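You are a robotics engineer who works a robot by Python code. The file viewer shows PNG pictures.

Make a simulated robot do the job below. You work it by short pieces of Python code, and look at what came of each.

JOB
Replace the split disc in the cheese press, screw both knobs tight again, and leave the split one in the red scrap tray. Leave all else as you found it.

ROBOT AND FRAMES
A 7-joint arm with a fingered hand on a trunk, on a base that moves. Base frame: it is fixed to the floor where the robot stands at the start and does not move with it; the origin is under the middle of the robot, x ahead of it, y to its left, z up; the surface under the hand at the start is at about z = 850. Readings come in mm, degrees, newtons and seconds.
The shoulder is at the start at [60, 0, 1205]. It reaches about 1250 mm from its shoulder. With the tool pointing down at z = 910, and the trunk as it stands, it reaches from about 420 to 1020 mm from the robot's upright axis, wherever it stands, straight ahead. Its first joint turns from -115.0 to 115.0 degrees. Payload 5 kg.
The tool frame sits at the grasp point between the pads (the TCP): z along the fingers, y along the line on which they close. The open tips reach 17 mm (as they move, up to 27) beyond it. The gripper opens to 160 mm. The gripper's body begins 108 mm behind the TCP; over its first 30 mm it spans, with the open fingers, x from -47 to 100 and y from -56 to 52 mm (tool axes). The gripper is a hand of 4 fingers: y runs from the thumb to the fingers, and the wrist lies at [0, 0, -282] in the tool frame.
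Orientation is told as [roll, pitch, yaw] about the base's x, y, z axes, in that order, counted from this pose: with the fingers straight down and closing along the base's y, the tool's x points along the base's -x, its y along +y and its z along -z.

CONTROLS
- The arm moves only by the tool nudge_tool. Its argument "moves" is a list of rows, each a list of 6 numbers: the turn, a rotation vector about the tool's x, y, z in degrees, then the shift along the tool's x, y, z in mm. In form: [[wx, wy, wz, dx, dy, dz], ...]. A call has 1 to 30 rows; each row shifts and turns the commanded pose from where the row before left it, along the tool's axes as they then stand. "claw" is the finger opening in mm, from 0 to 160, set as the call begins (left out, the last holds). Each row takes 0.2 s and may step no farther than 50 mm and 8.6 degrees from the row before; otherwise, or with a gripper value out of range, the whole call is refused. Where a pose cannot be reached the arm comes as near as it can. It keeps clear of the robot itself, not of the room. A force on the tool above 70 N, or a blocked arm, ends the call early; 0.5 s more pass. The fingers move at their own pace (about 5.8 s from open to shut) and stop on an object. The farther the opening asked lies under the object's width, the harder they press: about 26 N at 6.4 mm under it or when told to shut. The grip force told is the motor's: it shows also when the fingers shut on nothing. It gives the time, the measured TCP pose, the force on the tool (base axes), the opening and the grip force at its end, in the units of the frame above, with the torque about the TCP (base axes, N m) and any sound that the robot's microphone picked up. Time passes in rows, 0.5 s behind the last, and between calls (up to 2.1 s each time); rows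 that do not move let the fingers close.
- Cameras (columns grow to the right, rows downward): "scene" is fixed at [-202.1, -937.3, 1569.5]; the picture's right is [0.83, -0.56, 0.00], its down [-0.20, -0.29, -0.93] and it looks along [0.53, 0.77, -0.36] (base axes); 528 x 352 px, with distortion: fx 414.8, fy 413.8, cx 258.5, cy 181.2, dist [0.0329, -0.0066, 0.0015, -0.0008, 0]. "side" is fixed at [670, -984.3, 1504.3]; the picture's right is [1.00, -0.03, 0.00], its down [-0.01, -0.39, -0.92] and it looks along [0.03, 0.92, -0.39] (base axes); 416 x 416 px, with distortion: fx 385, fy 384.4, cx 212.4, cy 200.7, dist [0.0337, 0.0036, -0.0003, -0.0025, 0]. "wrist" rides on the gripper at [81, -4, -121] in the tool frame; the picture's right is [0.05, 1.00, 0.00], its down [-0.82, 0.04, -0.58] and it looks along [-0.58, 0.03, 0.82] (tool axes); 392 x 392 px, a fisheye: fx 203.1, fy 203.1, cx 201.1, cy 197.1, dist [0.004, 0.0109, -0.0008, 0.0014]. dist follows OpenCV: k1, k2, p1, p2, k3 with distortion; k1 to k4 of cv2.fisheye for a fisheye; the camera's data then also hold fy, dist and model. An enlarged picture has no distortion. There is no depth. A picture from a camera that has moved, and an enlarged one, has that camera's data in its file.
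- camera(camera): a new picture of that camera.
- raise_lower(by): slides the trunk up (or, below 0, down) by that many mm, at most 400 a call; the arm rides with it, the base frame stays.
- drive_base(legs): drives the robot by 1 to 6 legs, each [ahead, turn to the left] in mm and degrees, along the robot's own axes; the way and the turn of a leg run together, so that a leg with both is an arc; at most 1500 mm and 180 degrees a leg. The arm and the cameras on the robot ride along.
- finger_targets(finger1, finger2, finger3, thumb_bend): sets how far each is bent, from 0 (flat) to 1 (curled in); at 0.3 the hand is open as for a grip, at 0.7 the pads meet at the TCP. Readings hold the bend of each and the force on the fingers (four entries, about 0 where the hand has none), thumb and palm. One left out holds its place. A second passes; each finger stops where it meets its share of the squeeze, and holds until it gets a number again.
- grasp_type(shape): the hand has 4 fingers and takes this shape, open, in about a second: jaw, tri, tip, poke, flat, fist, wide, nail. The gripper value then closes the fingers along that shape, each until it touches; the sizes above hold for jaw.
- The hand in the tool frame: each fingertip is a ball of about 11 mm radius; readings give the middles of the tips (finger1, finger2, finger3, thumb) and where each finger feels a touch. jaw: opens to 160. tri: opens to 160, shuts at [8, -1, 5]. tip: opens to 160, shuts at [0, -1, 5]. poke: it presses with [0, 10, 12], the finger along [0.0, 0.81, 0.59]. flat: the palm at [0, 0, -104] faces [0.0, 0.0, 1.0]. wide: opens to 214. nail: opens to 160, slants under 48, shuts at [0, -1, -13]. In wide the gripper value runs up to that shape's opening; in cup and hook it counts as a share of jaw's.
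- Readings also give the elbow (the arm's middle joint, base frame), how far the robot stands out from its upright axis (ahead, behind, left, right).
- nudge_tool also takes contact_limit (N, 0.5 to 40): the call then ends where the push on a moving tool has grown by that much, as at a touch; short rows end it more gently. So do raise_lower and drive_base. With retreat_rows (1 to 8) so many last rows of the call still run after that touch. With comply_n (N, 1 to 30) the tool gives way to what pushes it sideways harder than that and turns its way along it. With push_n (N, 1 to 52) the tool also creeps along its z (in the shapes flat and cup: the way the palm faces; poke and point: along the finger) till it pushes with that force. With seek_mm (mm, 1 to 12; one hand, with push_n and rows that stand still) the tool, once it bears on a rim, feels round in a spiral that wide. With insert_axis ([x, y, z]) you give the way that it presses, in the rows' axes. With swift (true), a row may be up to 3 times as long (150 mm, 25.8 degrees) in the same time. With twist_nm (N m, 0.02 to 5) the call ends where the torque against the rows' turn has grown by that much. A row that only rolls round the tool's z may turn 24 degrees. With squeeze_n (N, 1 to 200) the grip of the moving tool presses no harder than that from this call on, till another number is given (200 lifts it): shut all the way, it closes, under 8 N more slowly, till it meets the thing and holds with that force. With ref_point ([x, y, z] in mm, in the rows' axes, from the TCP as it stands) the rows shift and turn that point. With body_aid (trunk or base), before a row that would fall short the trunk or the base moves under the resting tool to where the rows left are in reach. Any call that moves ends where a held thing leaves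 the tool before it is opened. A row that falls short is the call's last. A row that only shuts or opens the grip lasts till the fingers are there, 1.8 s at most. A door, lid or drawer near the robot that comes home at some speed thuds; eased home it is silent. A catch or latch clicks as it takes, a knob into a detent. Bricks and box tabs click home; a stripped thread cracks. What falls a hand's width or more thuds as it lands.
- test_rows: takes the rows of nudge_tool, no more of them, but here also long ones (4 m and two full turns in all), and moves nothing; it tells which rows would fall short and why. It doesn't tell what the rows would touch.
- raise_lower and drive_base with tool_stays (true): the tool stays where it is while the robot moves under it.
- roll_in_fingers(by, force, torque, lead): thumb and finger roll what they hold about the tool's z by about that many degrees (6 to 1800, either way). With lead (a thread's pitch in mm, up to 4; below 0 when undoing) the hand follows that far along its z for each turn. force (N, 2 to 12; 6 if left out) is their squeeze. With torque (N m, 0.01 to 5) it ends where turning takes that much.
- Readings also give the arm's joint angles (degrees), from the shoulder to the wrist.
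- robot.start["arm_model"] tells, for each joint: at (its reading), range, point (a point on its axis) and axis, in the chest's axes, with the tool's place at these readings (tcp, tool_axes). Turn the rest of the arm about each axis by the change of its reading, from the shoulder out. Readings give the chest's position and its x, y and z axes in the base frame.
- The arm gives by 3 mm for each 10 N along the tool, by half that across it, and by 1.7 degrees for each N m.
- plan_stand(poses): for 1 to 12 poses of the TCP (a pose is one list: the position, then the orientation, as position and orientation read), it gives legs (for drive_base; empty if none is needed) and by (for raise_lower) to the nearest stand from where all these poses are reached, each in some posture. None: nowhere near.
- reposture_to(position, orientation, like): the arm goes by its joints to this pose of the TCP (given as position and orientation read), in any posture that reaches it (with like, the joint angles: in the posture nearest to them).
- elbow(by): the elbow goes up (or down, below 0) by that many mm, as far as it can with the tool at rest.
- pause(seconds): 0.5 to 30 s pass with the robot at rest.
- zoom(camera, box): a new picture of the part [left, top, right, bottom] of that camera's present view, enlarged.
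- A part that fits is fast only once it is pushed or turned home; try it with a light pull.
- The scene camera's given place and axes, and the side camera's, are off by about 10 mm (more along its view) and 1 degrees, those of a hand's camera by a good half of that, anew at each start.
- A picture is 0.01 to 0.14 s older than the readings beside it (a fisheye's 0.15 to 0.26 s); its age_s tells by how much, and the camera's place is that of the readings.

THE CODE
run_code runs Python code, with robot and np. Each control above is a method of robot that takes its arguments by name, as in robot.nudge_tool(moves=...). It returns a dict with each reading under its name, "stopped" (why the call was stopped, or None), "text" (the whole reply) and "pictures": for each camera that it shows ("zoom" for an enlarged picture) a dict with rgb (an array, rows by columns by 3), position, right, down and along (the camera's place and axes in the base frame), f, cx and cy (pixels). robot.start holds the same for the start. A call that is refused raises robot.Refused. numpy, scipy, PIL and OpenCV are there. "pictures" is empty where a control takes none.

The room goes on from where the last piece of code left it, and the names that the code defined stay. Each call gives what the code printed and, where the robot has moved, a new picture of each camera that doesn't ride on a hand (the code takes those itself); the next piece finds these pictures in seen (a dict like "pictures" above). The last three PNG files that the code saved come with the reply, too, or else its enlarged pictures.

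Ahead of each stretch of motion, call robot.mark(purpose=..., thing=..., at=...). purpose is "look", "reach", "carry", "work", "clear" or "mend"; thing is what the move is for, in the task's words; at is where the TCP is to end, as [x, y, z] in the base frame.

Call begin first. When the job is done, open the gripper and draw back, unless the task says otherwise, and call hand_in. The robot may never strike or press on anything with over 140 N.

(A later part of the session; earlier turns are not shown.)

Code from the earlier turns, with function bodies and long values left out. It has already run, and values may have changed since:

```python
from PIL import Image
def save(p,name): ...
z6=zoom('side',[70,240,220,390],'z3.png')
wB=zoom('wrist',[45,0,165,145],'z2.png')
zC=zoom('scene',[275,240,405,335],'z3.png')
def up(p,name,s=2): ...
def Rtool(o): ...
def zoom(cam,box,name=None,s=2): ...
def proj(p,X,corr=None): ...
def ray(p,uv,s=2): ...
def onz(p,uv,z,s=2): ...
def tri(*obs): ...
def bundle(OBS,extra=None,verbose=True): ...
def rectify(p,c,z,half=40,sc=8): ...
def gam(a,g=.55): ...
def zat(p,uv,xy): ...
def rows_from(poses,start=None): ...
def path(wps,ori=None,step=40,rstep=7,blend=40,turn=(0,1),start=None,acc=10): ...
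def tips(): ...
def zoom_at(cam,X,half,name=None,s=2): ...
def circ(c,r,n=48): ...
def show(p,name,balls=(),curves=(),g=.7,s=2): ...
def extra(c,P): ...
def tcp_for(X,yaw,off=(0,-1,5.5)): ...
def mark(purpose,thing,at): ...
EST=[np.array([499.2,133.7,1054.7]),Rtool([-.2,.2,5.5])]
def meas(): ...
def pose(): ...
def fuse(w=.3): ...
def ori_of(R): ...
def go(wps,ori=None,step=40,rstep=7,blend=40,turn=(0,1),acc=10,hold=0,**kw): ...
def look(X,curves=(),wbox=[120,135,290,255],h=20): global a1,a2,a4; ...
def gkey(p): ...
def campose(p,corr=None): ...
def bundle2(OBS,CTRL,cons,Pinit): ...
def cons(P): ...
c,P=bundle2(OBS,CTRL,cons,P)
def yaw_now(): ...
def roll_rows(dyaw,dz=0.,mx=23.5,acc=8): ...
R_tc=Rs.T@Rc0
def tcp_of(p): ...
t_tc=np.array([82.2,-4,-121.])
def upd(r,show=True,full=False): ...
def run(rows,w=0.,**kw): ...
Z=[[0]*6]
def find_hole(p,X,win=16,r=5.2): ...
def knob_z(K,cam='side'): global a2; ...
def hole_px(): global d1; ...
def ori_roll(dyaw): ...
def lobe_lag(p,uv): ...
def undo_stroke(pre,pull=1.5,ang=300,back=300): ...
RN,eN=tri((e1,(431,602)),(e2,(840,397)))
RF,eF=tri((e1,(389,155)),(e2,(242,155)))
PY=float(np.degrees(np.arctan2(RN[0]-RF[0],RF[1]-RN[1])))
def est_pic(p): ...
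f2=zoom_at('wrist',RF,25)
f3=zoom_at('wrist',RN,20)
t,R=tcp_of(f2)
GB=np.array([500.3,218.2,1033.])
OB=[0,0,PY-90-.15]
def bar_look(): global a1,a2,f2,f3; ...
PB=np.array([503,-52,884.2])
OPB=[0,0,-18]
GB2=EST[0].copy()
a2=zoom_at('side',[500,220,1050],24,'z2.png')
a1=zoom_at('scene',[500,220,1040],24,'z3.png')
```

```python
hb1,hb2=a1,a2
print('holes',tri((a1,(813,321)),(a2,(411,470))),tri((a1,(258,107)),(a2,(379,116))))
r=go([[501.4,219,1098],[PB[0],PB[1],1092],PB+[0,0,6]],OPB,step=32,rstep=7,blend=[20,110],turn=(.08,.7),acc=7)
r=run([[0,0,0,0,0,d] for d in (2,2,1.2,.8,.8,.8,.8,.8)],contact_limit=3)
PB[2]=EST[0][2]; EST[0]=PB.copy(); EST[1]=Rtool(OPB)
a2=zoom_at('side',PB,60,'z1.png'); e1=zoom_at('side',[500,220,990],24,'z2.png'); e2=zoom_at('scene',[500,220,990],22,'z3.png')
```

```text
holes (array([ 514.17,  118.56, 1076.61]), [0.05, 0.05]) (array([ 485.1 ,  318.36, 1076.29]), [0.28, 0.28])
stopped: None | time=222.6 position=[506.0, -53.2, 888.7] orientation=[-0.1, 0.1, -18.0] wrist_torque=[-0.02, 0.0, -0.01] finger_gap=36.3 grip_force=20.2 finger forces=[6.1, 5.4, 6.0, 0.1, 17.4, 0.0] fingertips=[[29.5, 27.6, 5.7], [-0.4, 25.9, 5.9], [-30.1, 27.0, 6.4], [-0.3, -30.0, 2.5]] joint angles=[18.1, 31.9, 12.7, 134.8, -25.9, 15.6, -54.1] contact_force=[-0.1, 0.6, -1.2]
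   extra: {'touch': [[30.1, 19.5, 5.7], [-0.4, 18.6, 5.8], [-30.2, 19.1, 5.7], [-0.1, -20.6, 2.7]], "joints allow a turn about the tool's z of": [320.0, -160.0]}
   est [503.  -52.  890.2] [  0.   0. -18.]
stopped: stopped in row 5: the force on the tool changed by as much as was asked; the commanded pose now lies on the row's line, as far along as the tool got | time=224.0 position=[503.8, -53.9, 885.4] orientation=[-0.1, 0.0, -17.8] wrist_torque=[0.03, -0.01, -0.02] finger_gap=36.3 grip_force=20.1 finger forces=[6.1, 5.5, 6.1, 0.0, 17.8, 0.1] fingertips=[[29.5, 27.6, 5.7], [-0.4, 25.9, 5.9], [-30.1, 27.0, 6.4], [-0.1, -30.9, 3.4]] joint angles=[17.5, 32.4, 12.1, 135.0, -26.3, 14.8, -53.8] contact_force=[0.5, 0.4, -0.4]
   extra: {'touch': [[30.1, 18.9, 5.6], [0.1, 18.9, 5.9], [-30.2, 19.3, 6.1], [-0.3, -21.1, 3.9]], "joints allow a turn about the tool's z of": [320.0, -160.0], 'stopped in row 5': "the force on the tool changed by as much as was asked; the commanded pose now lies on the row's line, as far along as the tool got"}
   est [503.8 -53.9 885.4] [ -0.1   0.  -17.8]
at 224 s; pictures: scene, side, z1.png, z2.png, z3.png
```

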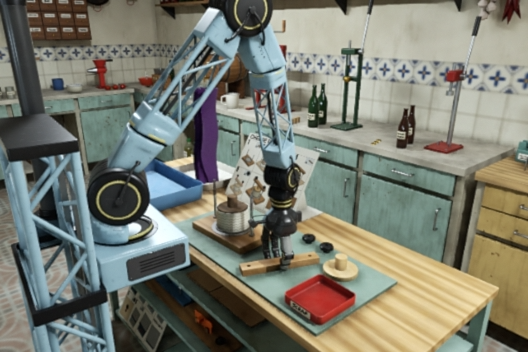

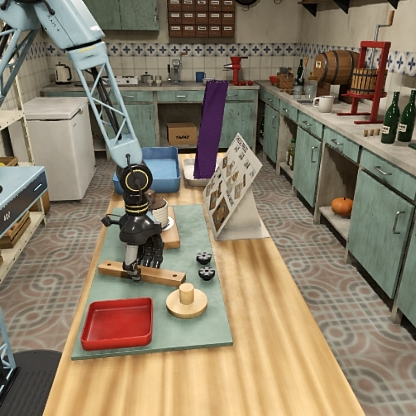

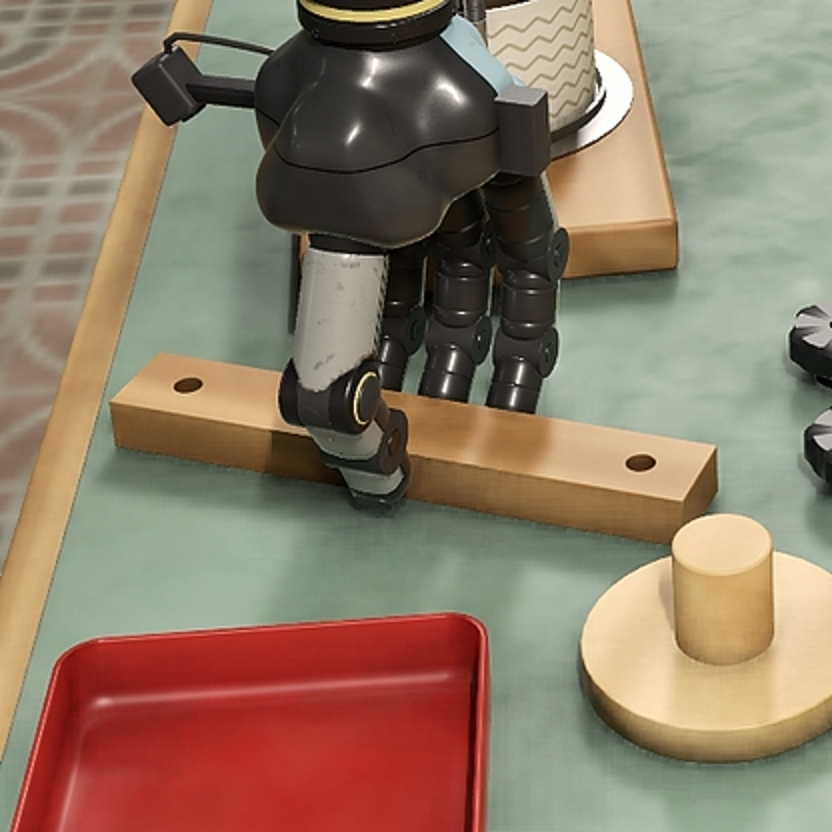

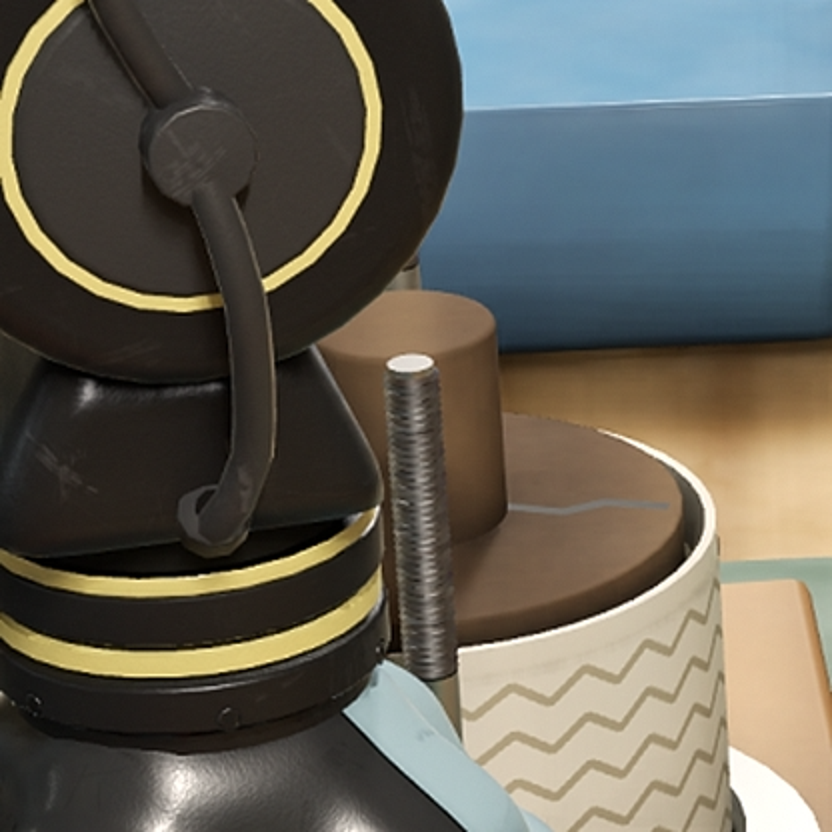

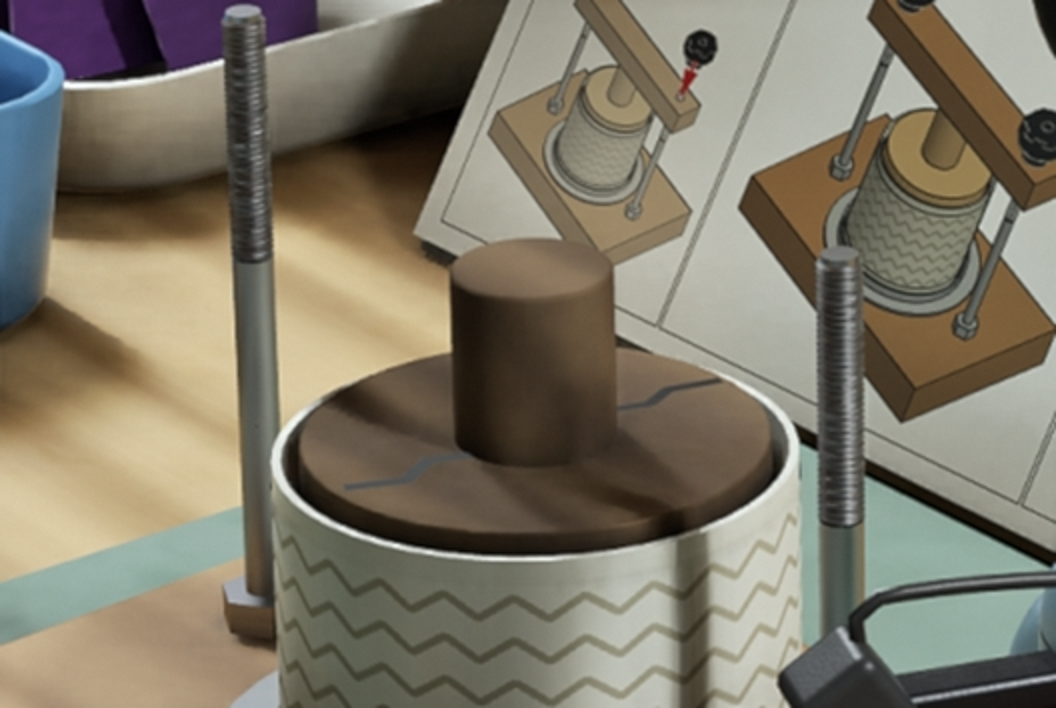

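```python
SO,e=tri((e1,(408,324)),(e2,(532,267))); print(SO,e)
mark('clear','bar',PB+[0,0,80])
run(Z*4,claw=62,show=False)
mark('reach','split disc',[SO[0],SO[1],1000])
r=go([[PB[0],PB[1],1112],[SO[0]+1,SO[1]-8,1112],[SO[0]+1,SO[1]-8,1072]],OB,step=38,blend=[110,40],turn=(.15,.85),acc=8)
r=upd(robot.grasp_type(shape='tri'))
f1=zoom('wrist',[90,30,320,260],'z1.png')
```

```text
[ 500.96  219.56 1010.61] [0.05, 0.05]
stopped: None | time=229.8 position=[503.3, 209.7, 1072.6] orientation=[0.0, -0.1, -81.9] wrist_torque=[-0.03, 0.02, 0.04] finger_gap=62.0 grip_force=0.0 finger forces=[0.0, 0.1, 0.0, 0.0, 0.0, 0.0] fingertips=[[29.8, 42.6, 7.0], [-0.1, 41.0, 6.0], [-30.7, 42.1, 7.0], [0.3, -44.1, 4.1]] joint angles=[-1.9, 15.1, 26.3, 126.2, -10.3, 40.7, 27.2] contact_force=[-0.7, -0.5, -0.6]
   extra: {"joints allow a turn about the tool's z of": [160.0, -250.0]}
   est [ 501.95  211.56 1072.  ] [  0.     0.   -81.79]
stopped: None | time=230.7 position=[503.2, 209.6, 1072.7] orientation=[-0.1, -0.1, -81.8] wrist_torque=[0.0, 0.0, 0.01] finger_gap=159.6 grip_force=0.0 finger forces=[0.0, 0.1, 0.1, 0.1, 0.0, 0.1] fingertips=[[30.3, 89.5, 8.1], [0.0, 88.9, 7.0], [-30.2, 119.0, -9.7], [-0.4, -90.2, 4.6]] joint angles=[-1.9, 15.0, 26.4, 126.2, -10.3, 40.7, 27.1] contact_force=[0.5, 1.0, 0.1]
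at 231 s; pictures: scene, side, z1.png
```

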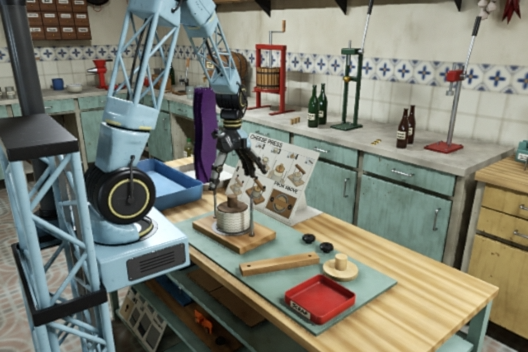

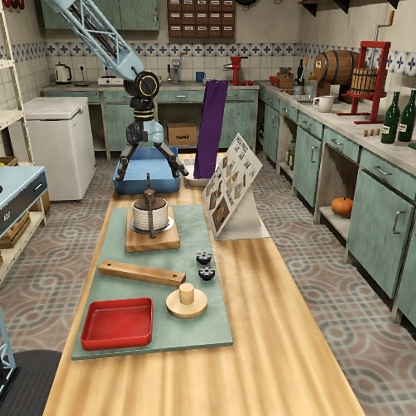

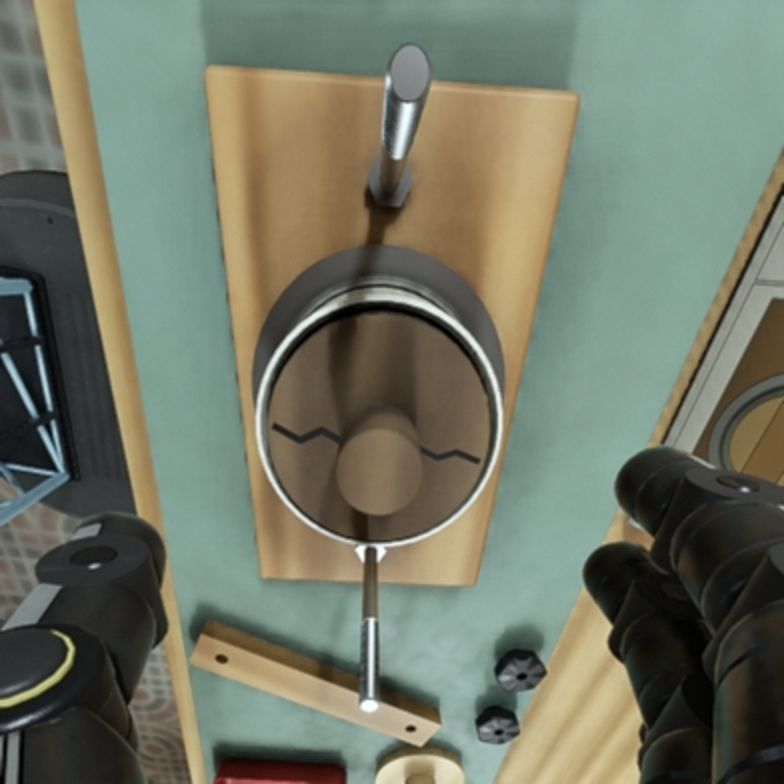

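```python
q=est_pic(f1); X=onz(q,(379,471),SO[2]); print(X,SO, onz(q,(410,72),RF[2]),RF,onz(q,(369,705),RN[2]),RN)
EST[0][:2]+=.7*(SO-X)[:2]
OFF=np.array([7.,-.8,0]); GD=tcp_for([SO[0],SO[1],SO[2]-8],OB[2],OFF); print(GD)
r=go([GD],OB,step=6,acc=2,hold=4,claw=46,show=False)
r=run(Z*8,claw=0,squeeze_n=15)
WD=[115,85,295,255]
k0=zoom('wrist',WD,'z1.png'); a2=zoom_at('side',[500,220,990],24,'z2.png'); a1=zoom_at('scene',[500,220,990],22,'z3.png')
```

```text
[ 500.03  221.74 1010.61] [ 500.96  219.56 1010.61] [ 486.2   321.69 1043.85] [ 485.7   318.38 1043.85] [ 515.3   121.97 1044.05] [ 514.88  119.82 1044.05]
[ 502.75  212.75 1002.61]
stopped: None | time=238.1 position=[503.3, 213.8, 1000.7] orientation=[0.0, -0.1, -81.8] mean force=[-0.53, 0.06, 0.15] wrist_torque=[0.01, -0.01, 0.0] finger_gap=23.1 grip_force=10.6 finger forces=[3.1, 6.1, 0.0, 0.0, 8.8, 0.1] fingertips=[[30.2, 10.4, 5.5], [-0.7, 26.2, 6.0], [-30.2, 94.4, 3.7], [-0.9, -26.5, 3.8]] joint angles=[-4.8, 22.3, 24.0, 128.3, -16.9, 32.3, 33.5]
   extra: {'touch': [[22.4, 6.4, 4.7], [1.9, 17.8, 6.0], None, [3.6, -16.1, 3.8]], "joints allow a turn about the tool's z of": [220.0, -250.0]}
   est [ 502.76  212.75 1002.62] [  0.     0.   -81.79]
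at 238 s; pictures: scene, side, z1.png, z2.png, z3.png
```

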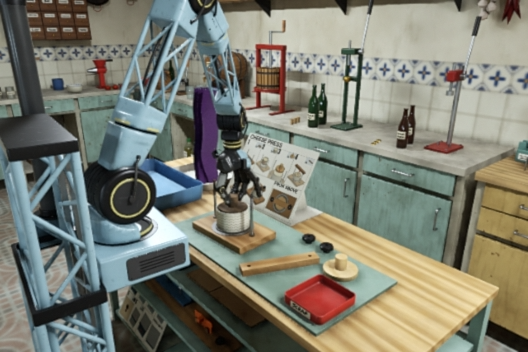

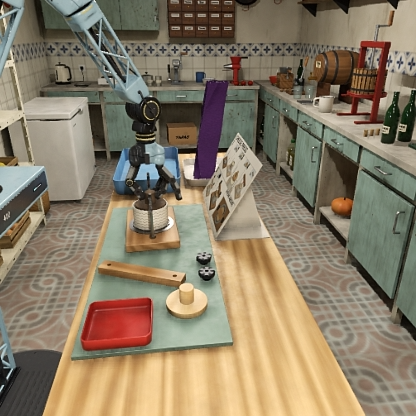

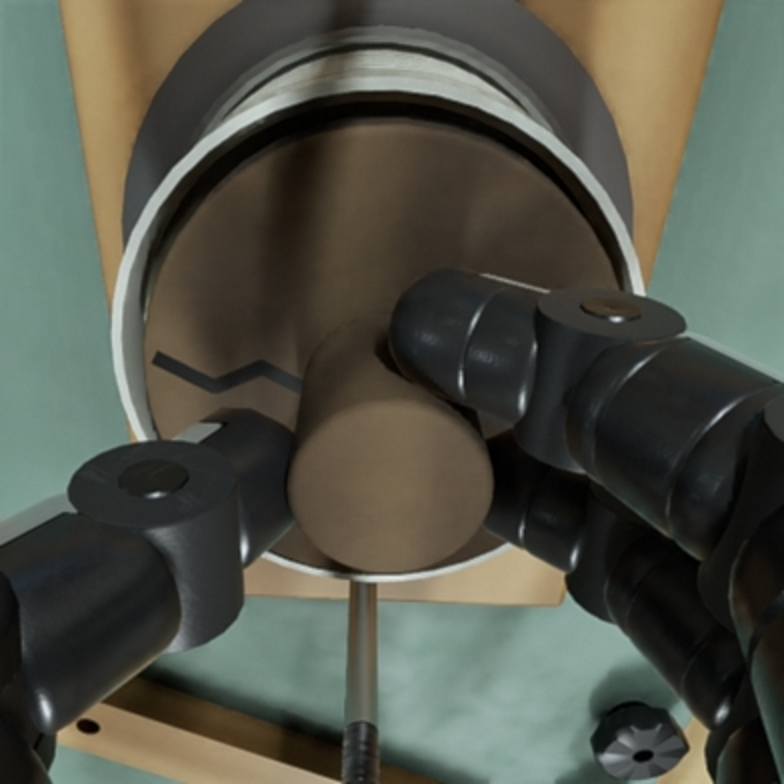

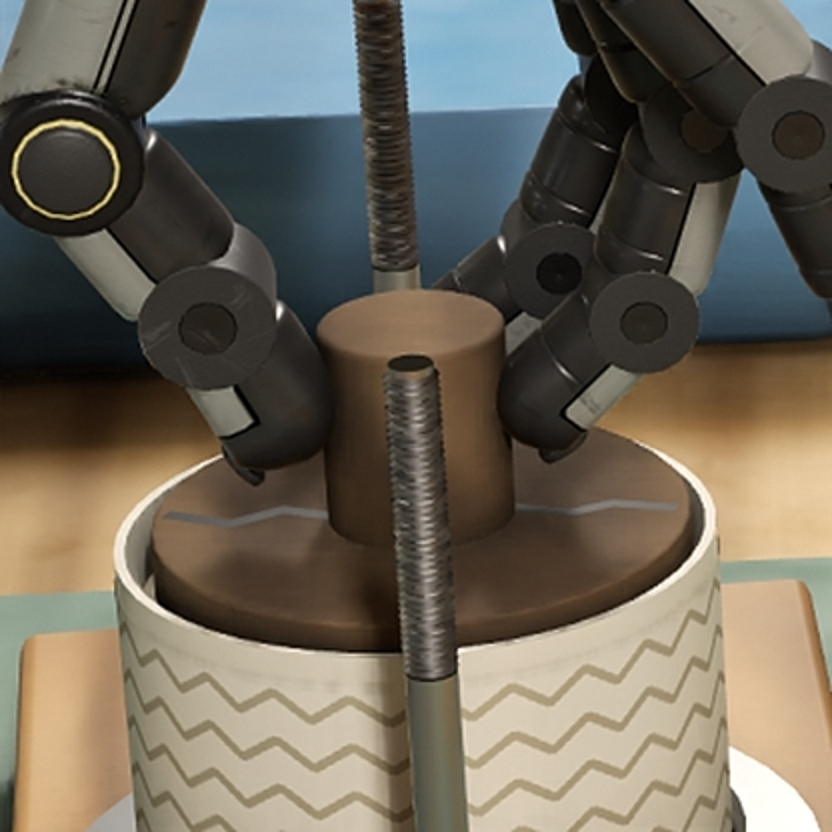

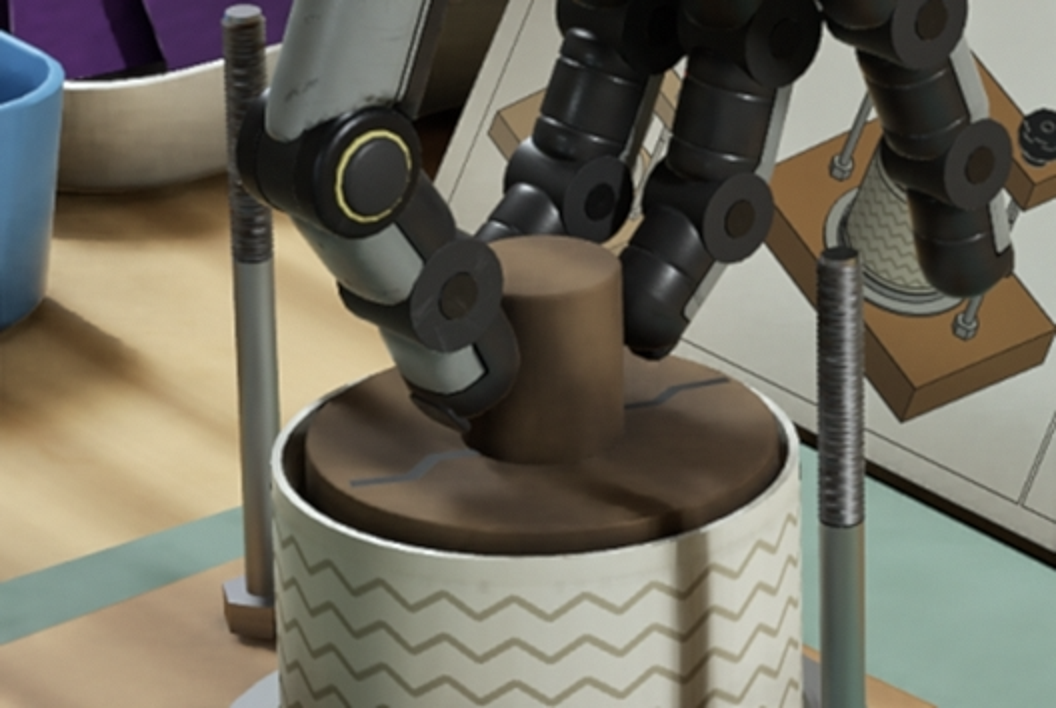

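```python
def line_z(p,a,b,z): return onz(p,a,z),onz(p,b,z)
for z in (888,892):
    print(z,'side near',line_z(z6,(100,559),(420,535),z),'scene near',line_z(zC,(400,566),(630,428),z))
cs=np.array([onz(wB,uv,891) for uv in ((384,277),(553,267),(630,532),(497,540))]); print(cs,cs.mean(0))
TC=cs.mean(0)
PT=tcp_for([TC[0],TC[1],913],OB[2],[6,1,0])
mark('carry','split disc',PT)
r=run([[0,0,0,.5,-1,-3]]+[[0,0,0,0,0,-5]]*4,contact_limit=7)
k1=zoom('wrist',WD,'z1.png'); a2=zoom_at('side',[500,220,1000],24,'z2.png'); a1=zoom_at('scene',[500,220,1000],22,'z3.png')
```

```text
888 side near (array([ 422.68, -323.87,  888.  ]), array([ 545.32, -315.43,  888.  ])) scene near (array([ 425.29, -325.38,  888.  ]), array([ 544.96, -317.42,  888.  ]))
892 side near (array([ 424.27, -328.13,  892.  ]), array([ 546.11, -319.75,  892.  ])) scene near (array([ 421.62, -328.96,  892.  ]), array([ 540.58, -321.05,  892.  ]))
[[ 408.88 -326.68  891.  ]
 [ 398.31 -204.95  891.  ]
 [ 542.67 -191.03  891.  ]
 [ 554.99 -315.45  891.  ]] [ 476.21 -259.53  891.  ]
stopped: None | time=239.5 position=[503.6, 213.4, 1024.6] orientation=[-0.1, -0.1, -81.8] wrist_torque=[-0.06, 0.0, -0.01] finger_gap=23.0 grip_force=14.9 finger forces=[4.7, 8.8, 0.1, 0.1, 12.2, 0.0] fingertips=[[29.7, 9.5, 5.3], [-0.7, 26.2, 6.0], [-30.2, 94.4, 3.7], [-0.1, -25.4, 2.3]] joint angles=[-3.7, 20.0, 25.3, 127.7, -14.9, 35.0, 31.7] contact_force=[-0.5, -0.1, -0.1]
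   extra: {'touch': [[22.3, 6.8, 4.9], [2.2, 19.0, 5.6], None, [3.4, -14.8, 4.2]], "joints allow a turn about the tool's z of": [220.0, -250.0]}
   est [ 501.69  213.1  1025.62] [  0.     0.   -81.79]
at 240 s; pictures: scene, side, z1.png, z2.png, z3.png
```

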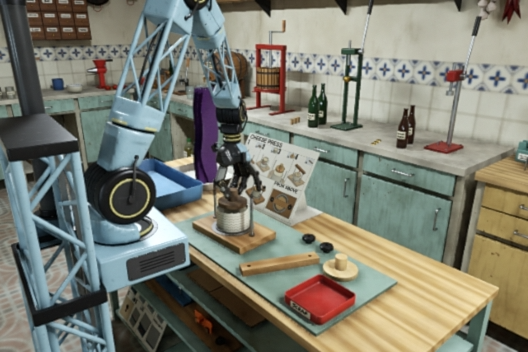

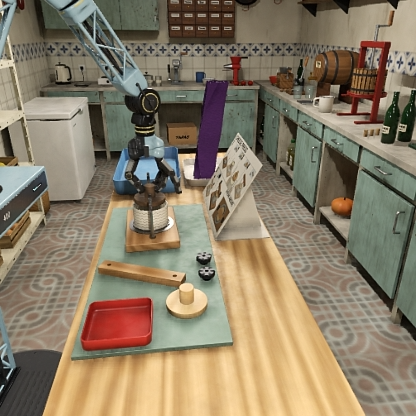

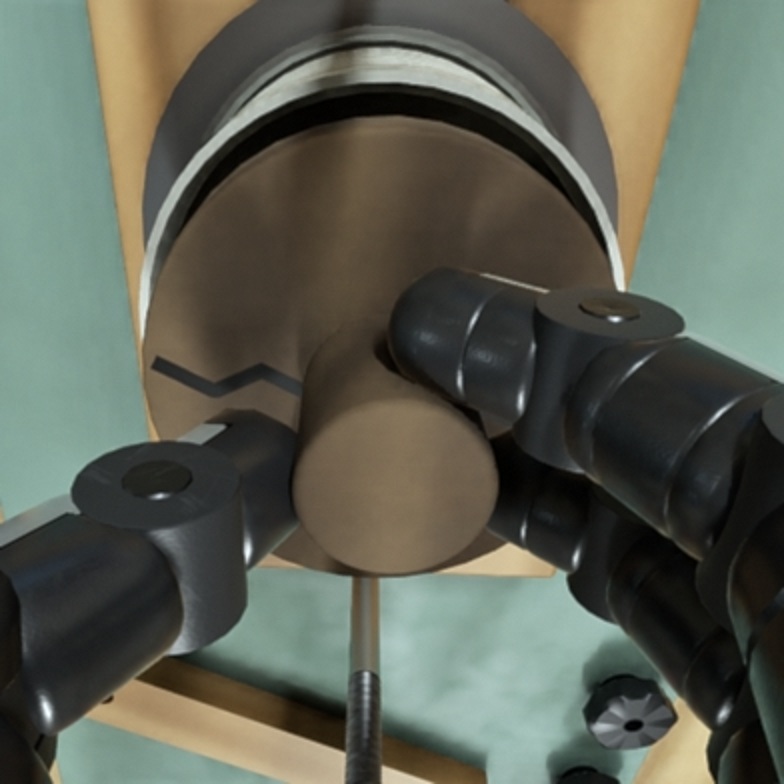

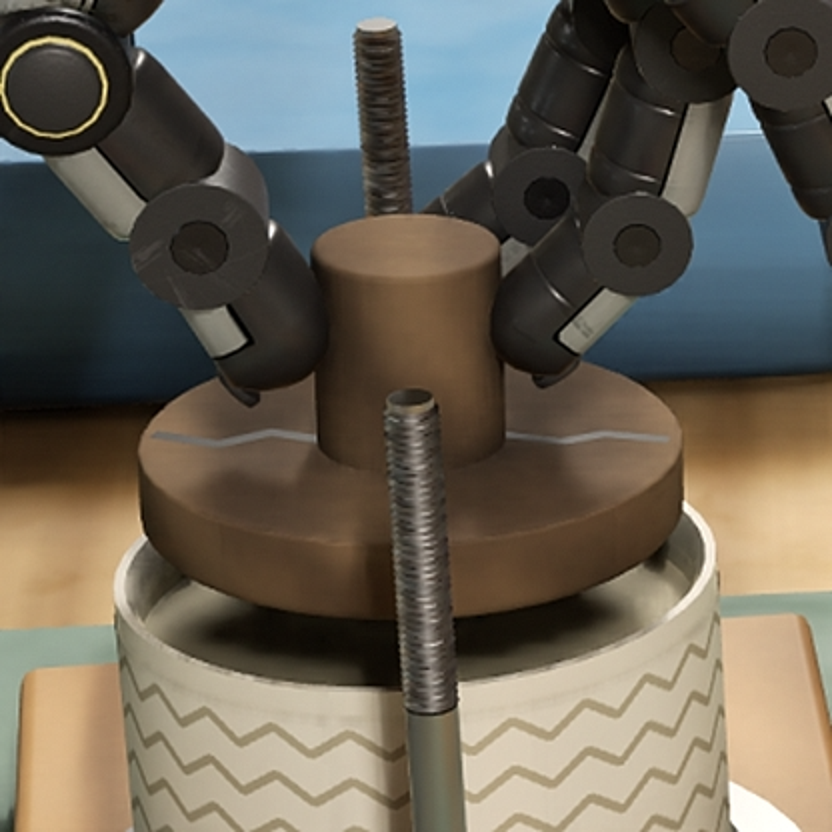

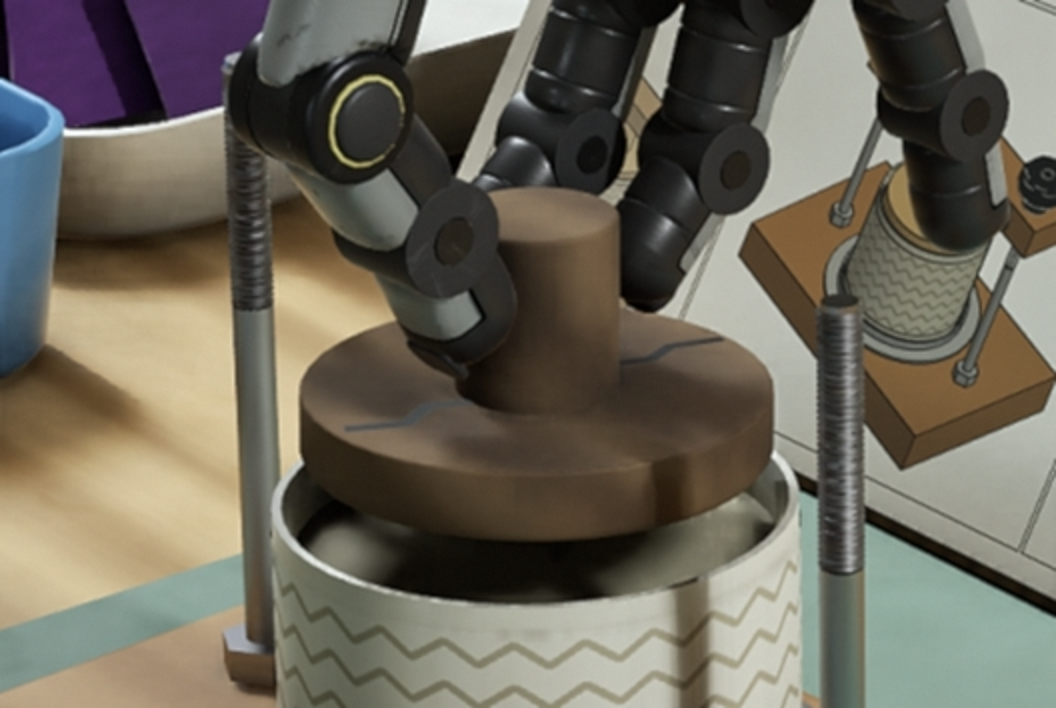

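```python
GD2=EST[0].copy(); od1,od2=a1,a2
PT=tcp_for([477,-258,914],OB[2],[6,1,0]); mark('carry','split disc',PT)
r=go([[GD2[0],GD2[1],1130],[PT[0],PT[1],1120],PT+[0,0,9]],OB,step=38,blend=[50,130],acc=8)
show(zoom('wrist',[90,50,320,260]),'z1.png')
r=run([[0,0,0,0,0,d] for d in (3,2,1.5,1,1,1,1,1,1,1,1)],contact_limit=3)
PT[2]=EST[0][2]; EST[0]=.5*(PT+EST[0]); EST[1]=Rtool(OB)
e1=zoom_at('side',PT,60,'z2.png'); e2=zoom_at('scene',[500,220,980],22,'z3.png')
```

```text
stopped: None | time=244.5 position=[478.6, -264.3, 921.6] orientation=[-0.1, 0.0, -81.8] wrist_torque=[0.01, 0.02, -0.01] finger_gap=22.2 grip_force=14.7 finger forces=[4.7, 10.1, 0.0, 0.0, 12.9, 0.1] fingertips=[[30.2, 8.7, 6.2], [-0.7, 26.2, 6.0], [-30.2, 94.4, 3.7], [-0.5, -24.4, 3.9]] joint angles=[35.5, 29.7, 3.8, 128.8, -5.2, 21.7, -35.6] contact_force=[1.3, -0.1, -1.7]
   extra: {'touch': [[20.9, 7.2, 5.6], [2.5, 19.3, 5.8], None, [3.1, -15.7, 3.8]], "joints allow a turn about the tool's z of": [270.0, -190.0]}
   est [ 476.88 -264.08  923.  ] [  0.     0.   -81.79]
stopped: stopped in row 8: the force on the tool changed by as much as was asked; the commanded pose now lies on the row's line, as far along as the tool got | time=246.6 position=[478.4, -265.1, 913.4] orientation=[0.0, 0.0, -81.8] wrist_torque=[0.07, -0.04, -0.01] finger_gap=22.6 grip_force=14.8 finger forces=[5.0, 10.7, 0.1, 0.0, 13.1, 0.0] fingertips=[[30.5, 9.0, 4.9], [0.1, 25.5, 5.7], [-30.2, 94.4, 3.7], [-0.5, -24.4, 3.9]] joint angles=[35.5, 30.7, 3.7, 128.7, -5.2, 20.6, -35.6] contact_force=[-0.9, 0.7, 1.4]
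   extra: {'touch': [[21.2, 7.2, 5.4], [1.7, 19.1, 5.2], None, [1.8, -15.9, 4.3]], "joints allow a turn about the tool's z of": [270.0, -190.0], 'stopped in row 8': "the force on the tool changed by as much as was asked; the commanded pose now lies on the row's line, as far along as the tool got"}
   est [ 478.4 -265.1  913.4] [  0.    0.  -81.8]
at 247 s; pictures: scene, side, z1.png, z2.png, z3.png
```

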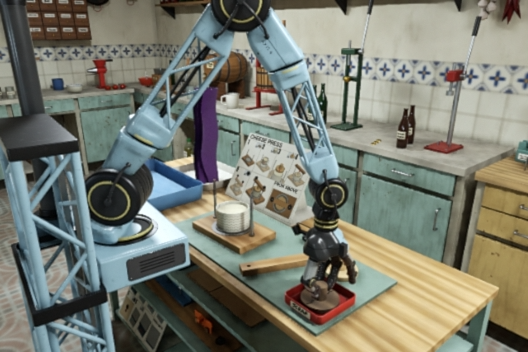

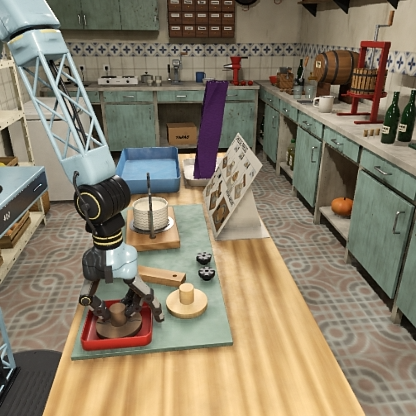

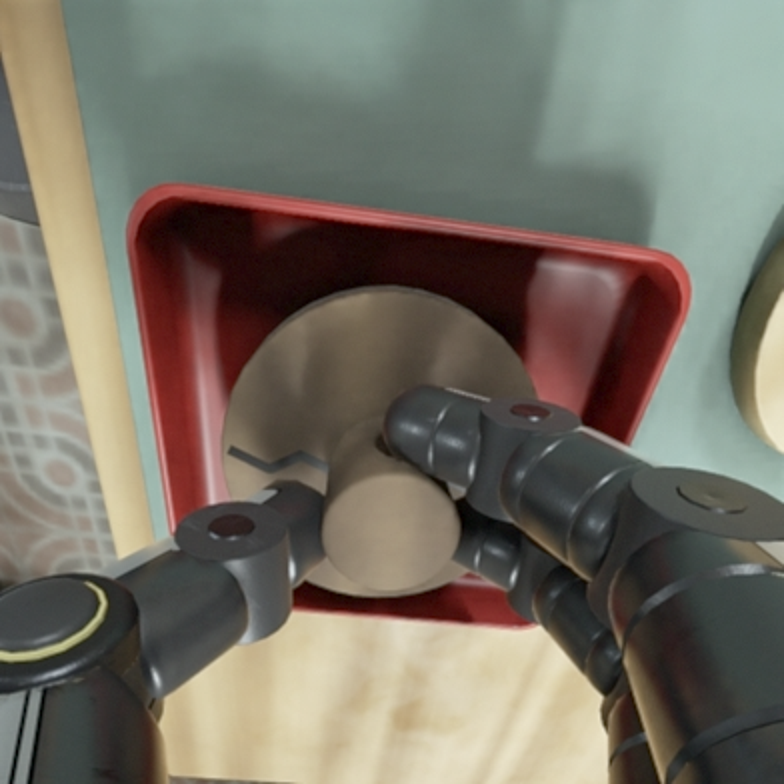

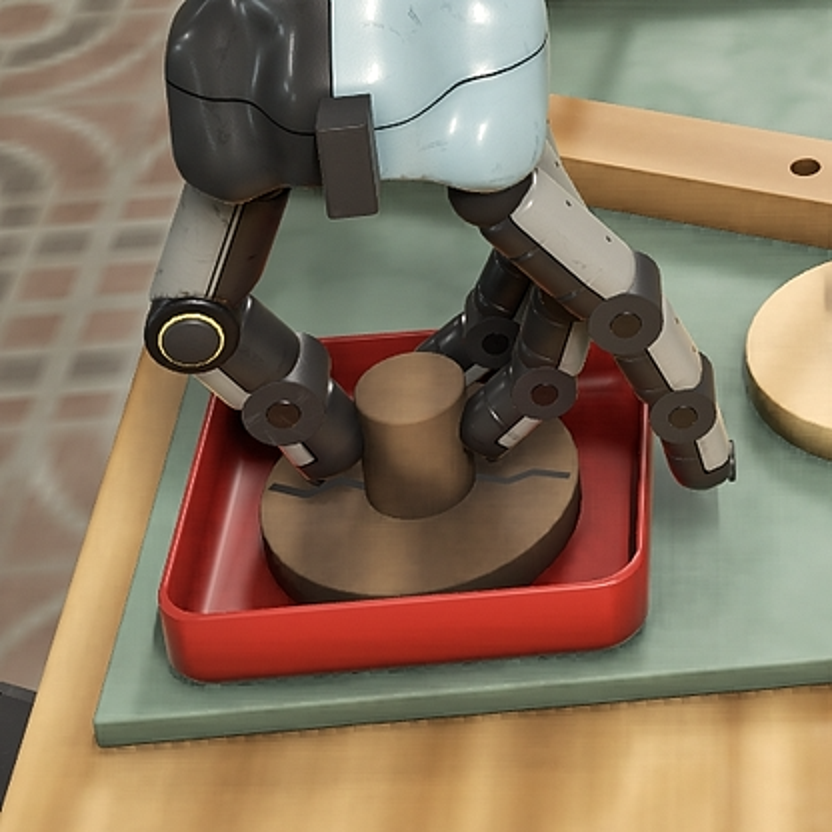

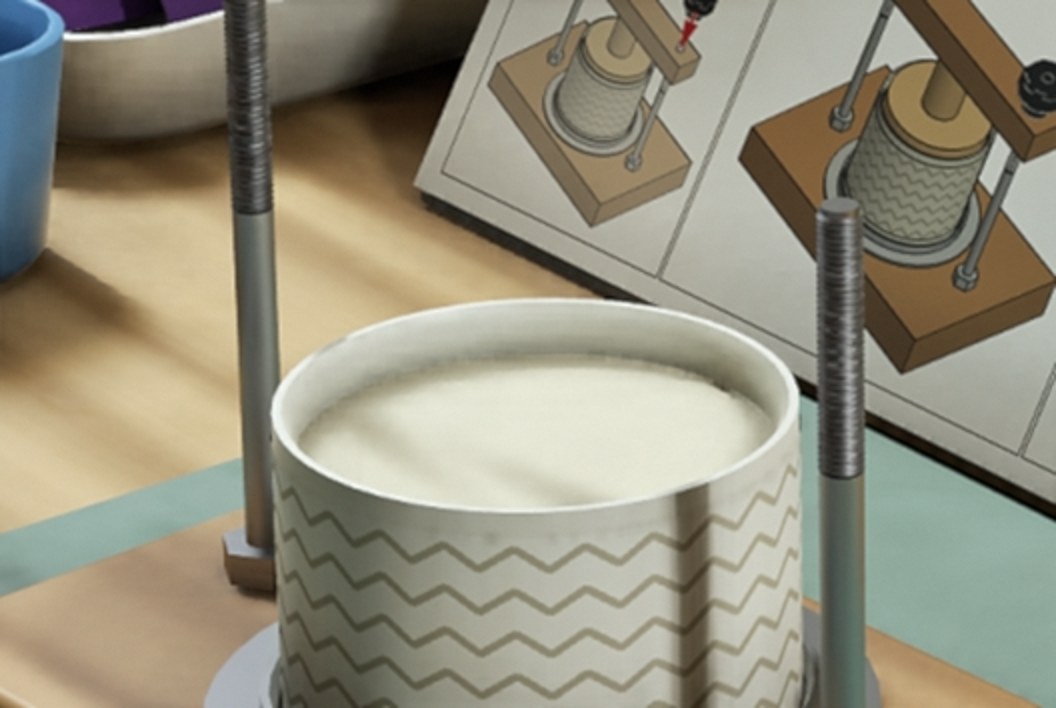

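```python
mould_pic=e2
mark('clear','split disc',PT+[0,0,60])
run(Z*8,claw=60)
SN=P['stem'].copy(); GS=tcp_for([SN[0],SN[1],SN[2]-9],OB[2],[6.5,0,0]); mark('reach','new disc',GS)
r=go([[PT[0],PT[1],985],[GS[0],GS[1],985],GS],OB,step=28,blend=[40,40],acc=7,hold=1)
k2=zoom('wrist',WD); show(est_pic(k2),'z1.png',(),[circ(SN,18)],g=1); e1=zoom_at('side',[560,-220,890],80,'z2.png'); e3=zoom_at('scene',SN,24,'z3.png')
```

```text
stopped: None | time=249.5 position=[478.4, -265.1, 913.3] orientation=[-0.1, -0.1, -81.8] mean force=[0.04, 0.07, 0.18] wrist_torque=[0.01, -0.01, 0.02] finger_gap=61.0 grip_force=0.0 finger forces=[0.0, 0.0, 0.0, 0.1, 0.0, 0.0] fingertips=[[29.8, 40.0, 5.5], [-0.1, 40.6, 6.1], [-30.0, 124.4, -13.6], [0.1, -43.1, 4.1]] joint angles=[35.4, 30.7, 3.6, 128.7, -5.3, 20.6, -35.5]
   extra: {"joints allow a turn about the tool's z of": [270.0, -190.0]}
   est [ 477.63 -264.59  913.4 ] [  0.     0.   -81.79]
stopped: None | time=252.8 position=[631.2, -190.8, 908.7] orientation=[-0.1, -0.1, -81.8] wrist_torque=[-0.02, -0.01, 0.01] finger_gap=61.1 grip_force=0.1 finger forces=[0.0, 0.0, 0.0, 0.0, 0.0, 0.1] fingertips=[[30.0, 41.6, 5.8], [-0.1, 40.6, 6.1], [-30.0, 124.4, -13.6], [0.1, -43.1, 4.1]] joint angles=[21.7, 37.8, 4.1, 113.0, -5.2, 29.4, -22.1] contact_force=[-0.3, -0.1, 0.2]
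   extra: {"joints allow a turn about the tool's z of": [250.0, -200.0]}
   est [ 632.06 -191.9   909.87] [  0.     0.   -81.79]
at 253 s; pictures: scene, side, z1.png, z2.png, z3.png
```

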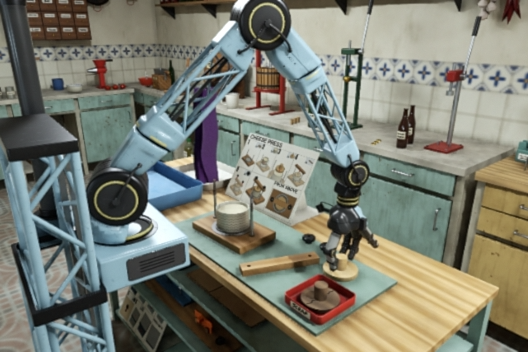

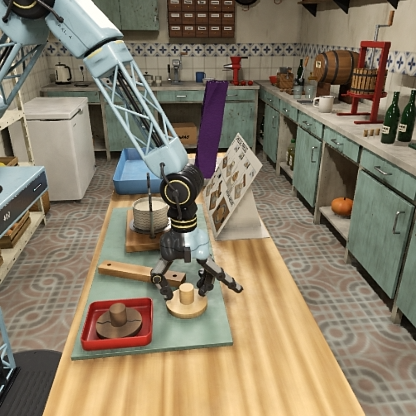

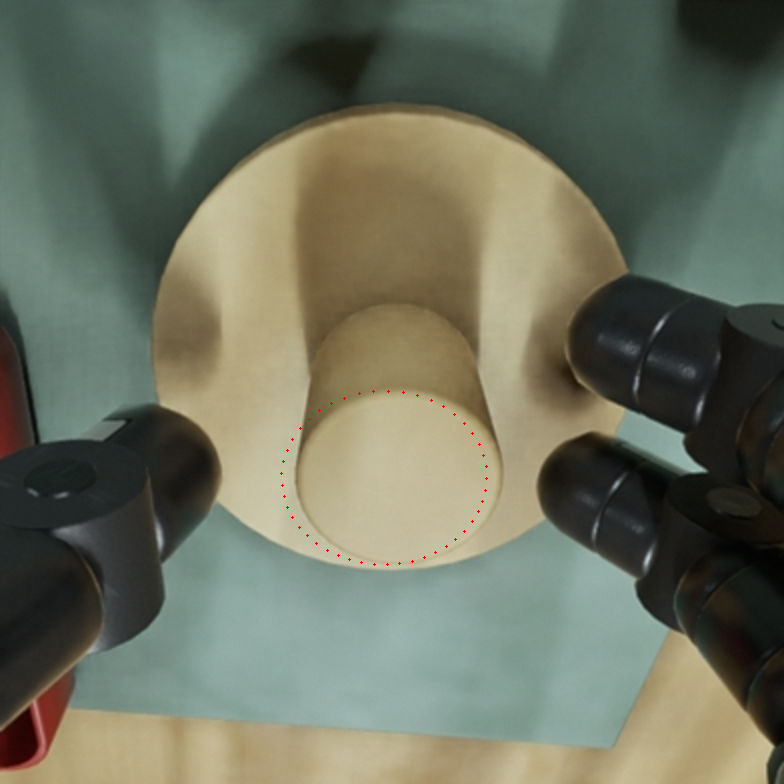

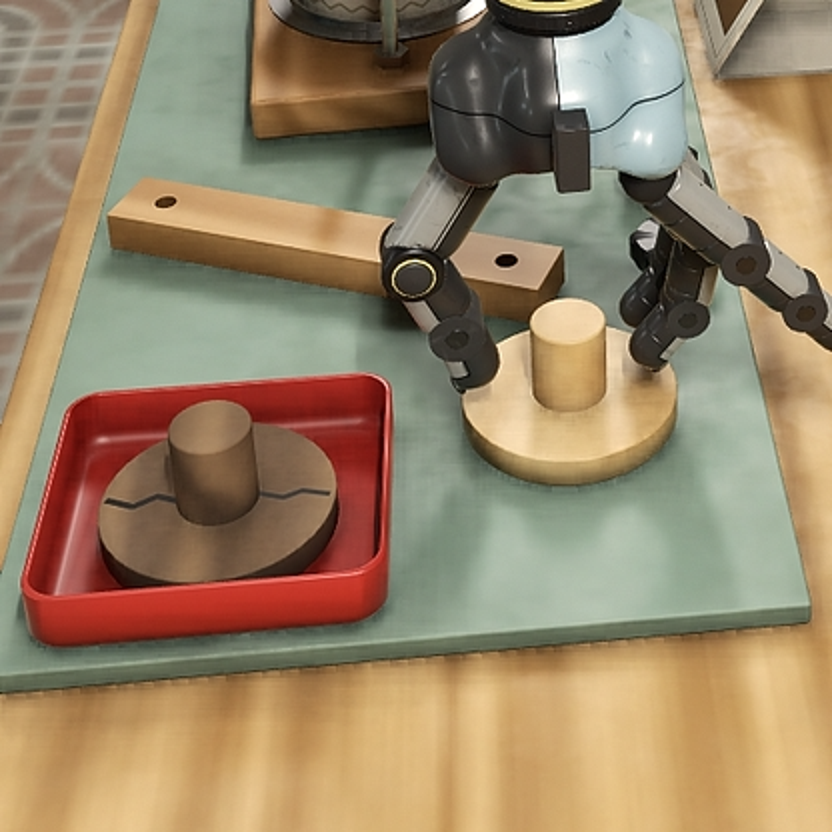

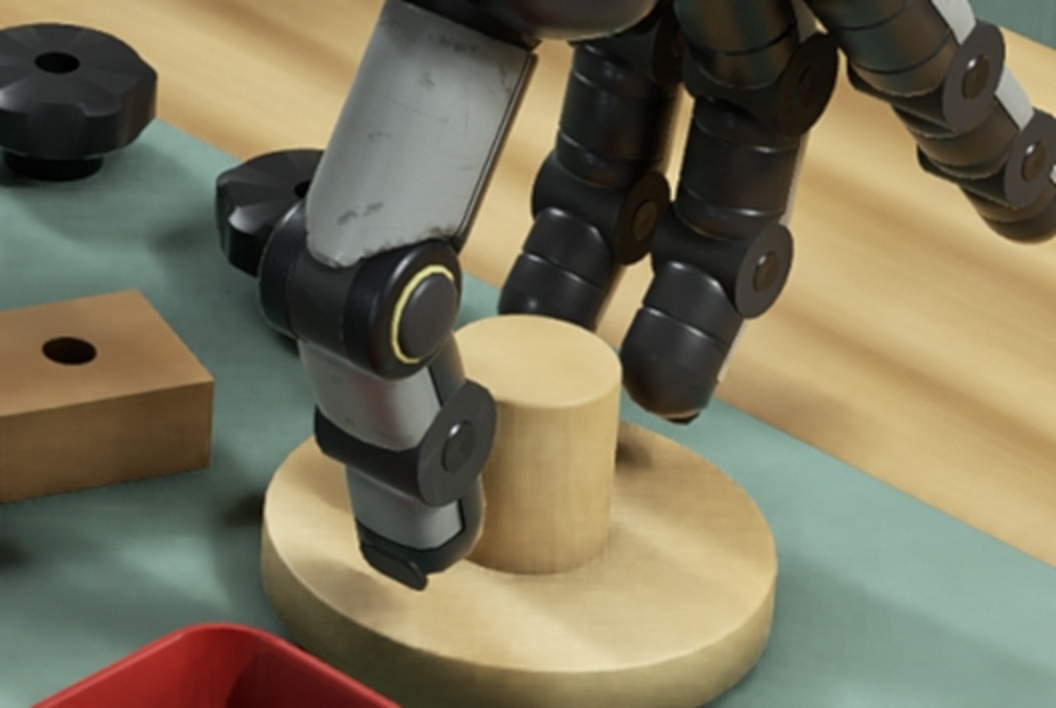

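```python
r=run([[-2.3,0,0,.8,1.5,0]]+Z*11,claw=0,squeeze_n=13)
OD=ori_of(EST[1]); k3=zoom('wrist',WD)
tgt=np.array([501.5,213.3,1024.])
mark('carry','new disc',[tgt[0],tgt[1],1002])
p0=EST[0].copy()
r=go([[p0[0],p0[1],1128],[tgt[0],tgt[1],1135],tgt],OD,step=36,blend=[130,50],acc=7,hold=2)
k4=zoom('wrist',WD,'z1.png'); a2=zoom_at('side',[500,220,1000],24,'z2.png'); a1=zoom_at('scene',[500,220,1000],22,'z3.png')
```

```text
stopped: None | time=255.7 position=[633.2, -190.1, 909.0] orientation=[2.2, -0.1, -81.8] mean force=[0.12, -0.07, 0.06] wrist_torque=[-0.02, -0.02, 0.02] finger_gap=23.6 grip_force=9.4 finger forces=[2.5, 2.2, 0.0, 0.1, 4.7, 0.0] fingertips=[[30.2, 11.7, 5.7], [-0.7, 26.3, 6.3], [-30.2, 117.4, -7.9], [0.4, -26.6, 4.1]] joint angles=[22.9, 37.3, 5.0, 114.3, -4.6, 26.7, -23.0]
   extra: {'touch': [[22.8, 7.1, 5.7], [0.5, 17.2, 6.3], None, [3.8, -16.4, 4.2]], "joints allow a turn about the tool's z of": [250.0, -200.0]}
   est [ 633.43 -190.89  909.87] [  2.3    0.   -81.79]
stopped: None | time=261.0 position=[500.7, 213.6, 1022.8] orientation=[2.2, -0.1, -81.8] mean force=[-0.26, -0.2, -1.39] wrist_torque=[0.01, 0.02, 0.03] finger_gap=23.0 grip_force=13.2 finger forces=[5.4, 6.5, 0.1, 0.2, 11.0, 0.0] fingertips=[[30.0, 11.6, 5.8], [-0.7, 26.3, 6.3], [-29.5, 94.3, 3.7], [0.8, -26.1, 2.6]] joint angles=[-9.2, 18.4, 19.3, 129.3, -12.6, 31.9, 29.9]
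   extra: {'touch': [[23.0, 8.2, 7.0], [0.8, 18.5, 6.2], None, [4.1, -17.4, 4.1]], "joints allow a turn about the tool's z of": [220.0, -250.0]}
   est [ 501.5  213.3 1024. ] [  2.3    0.   -81.79]
at 261 s; pictures: scene, side, z1.png, z2.png, z3.png
```

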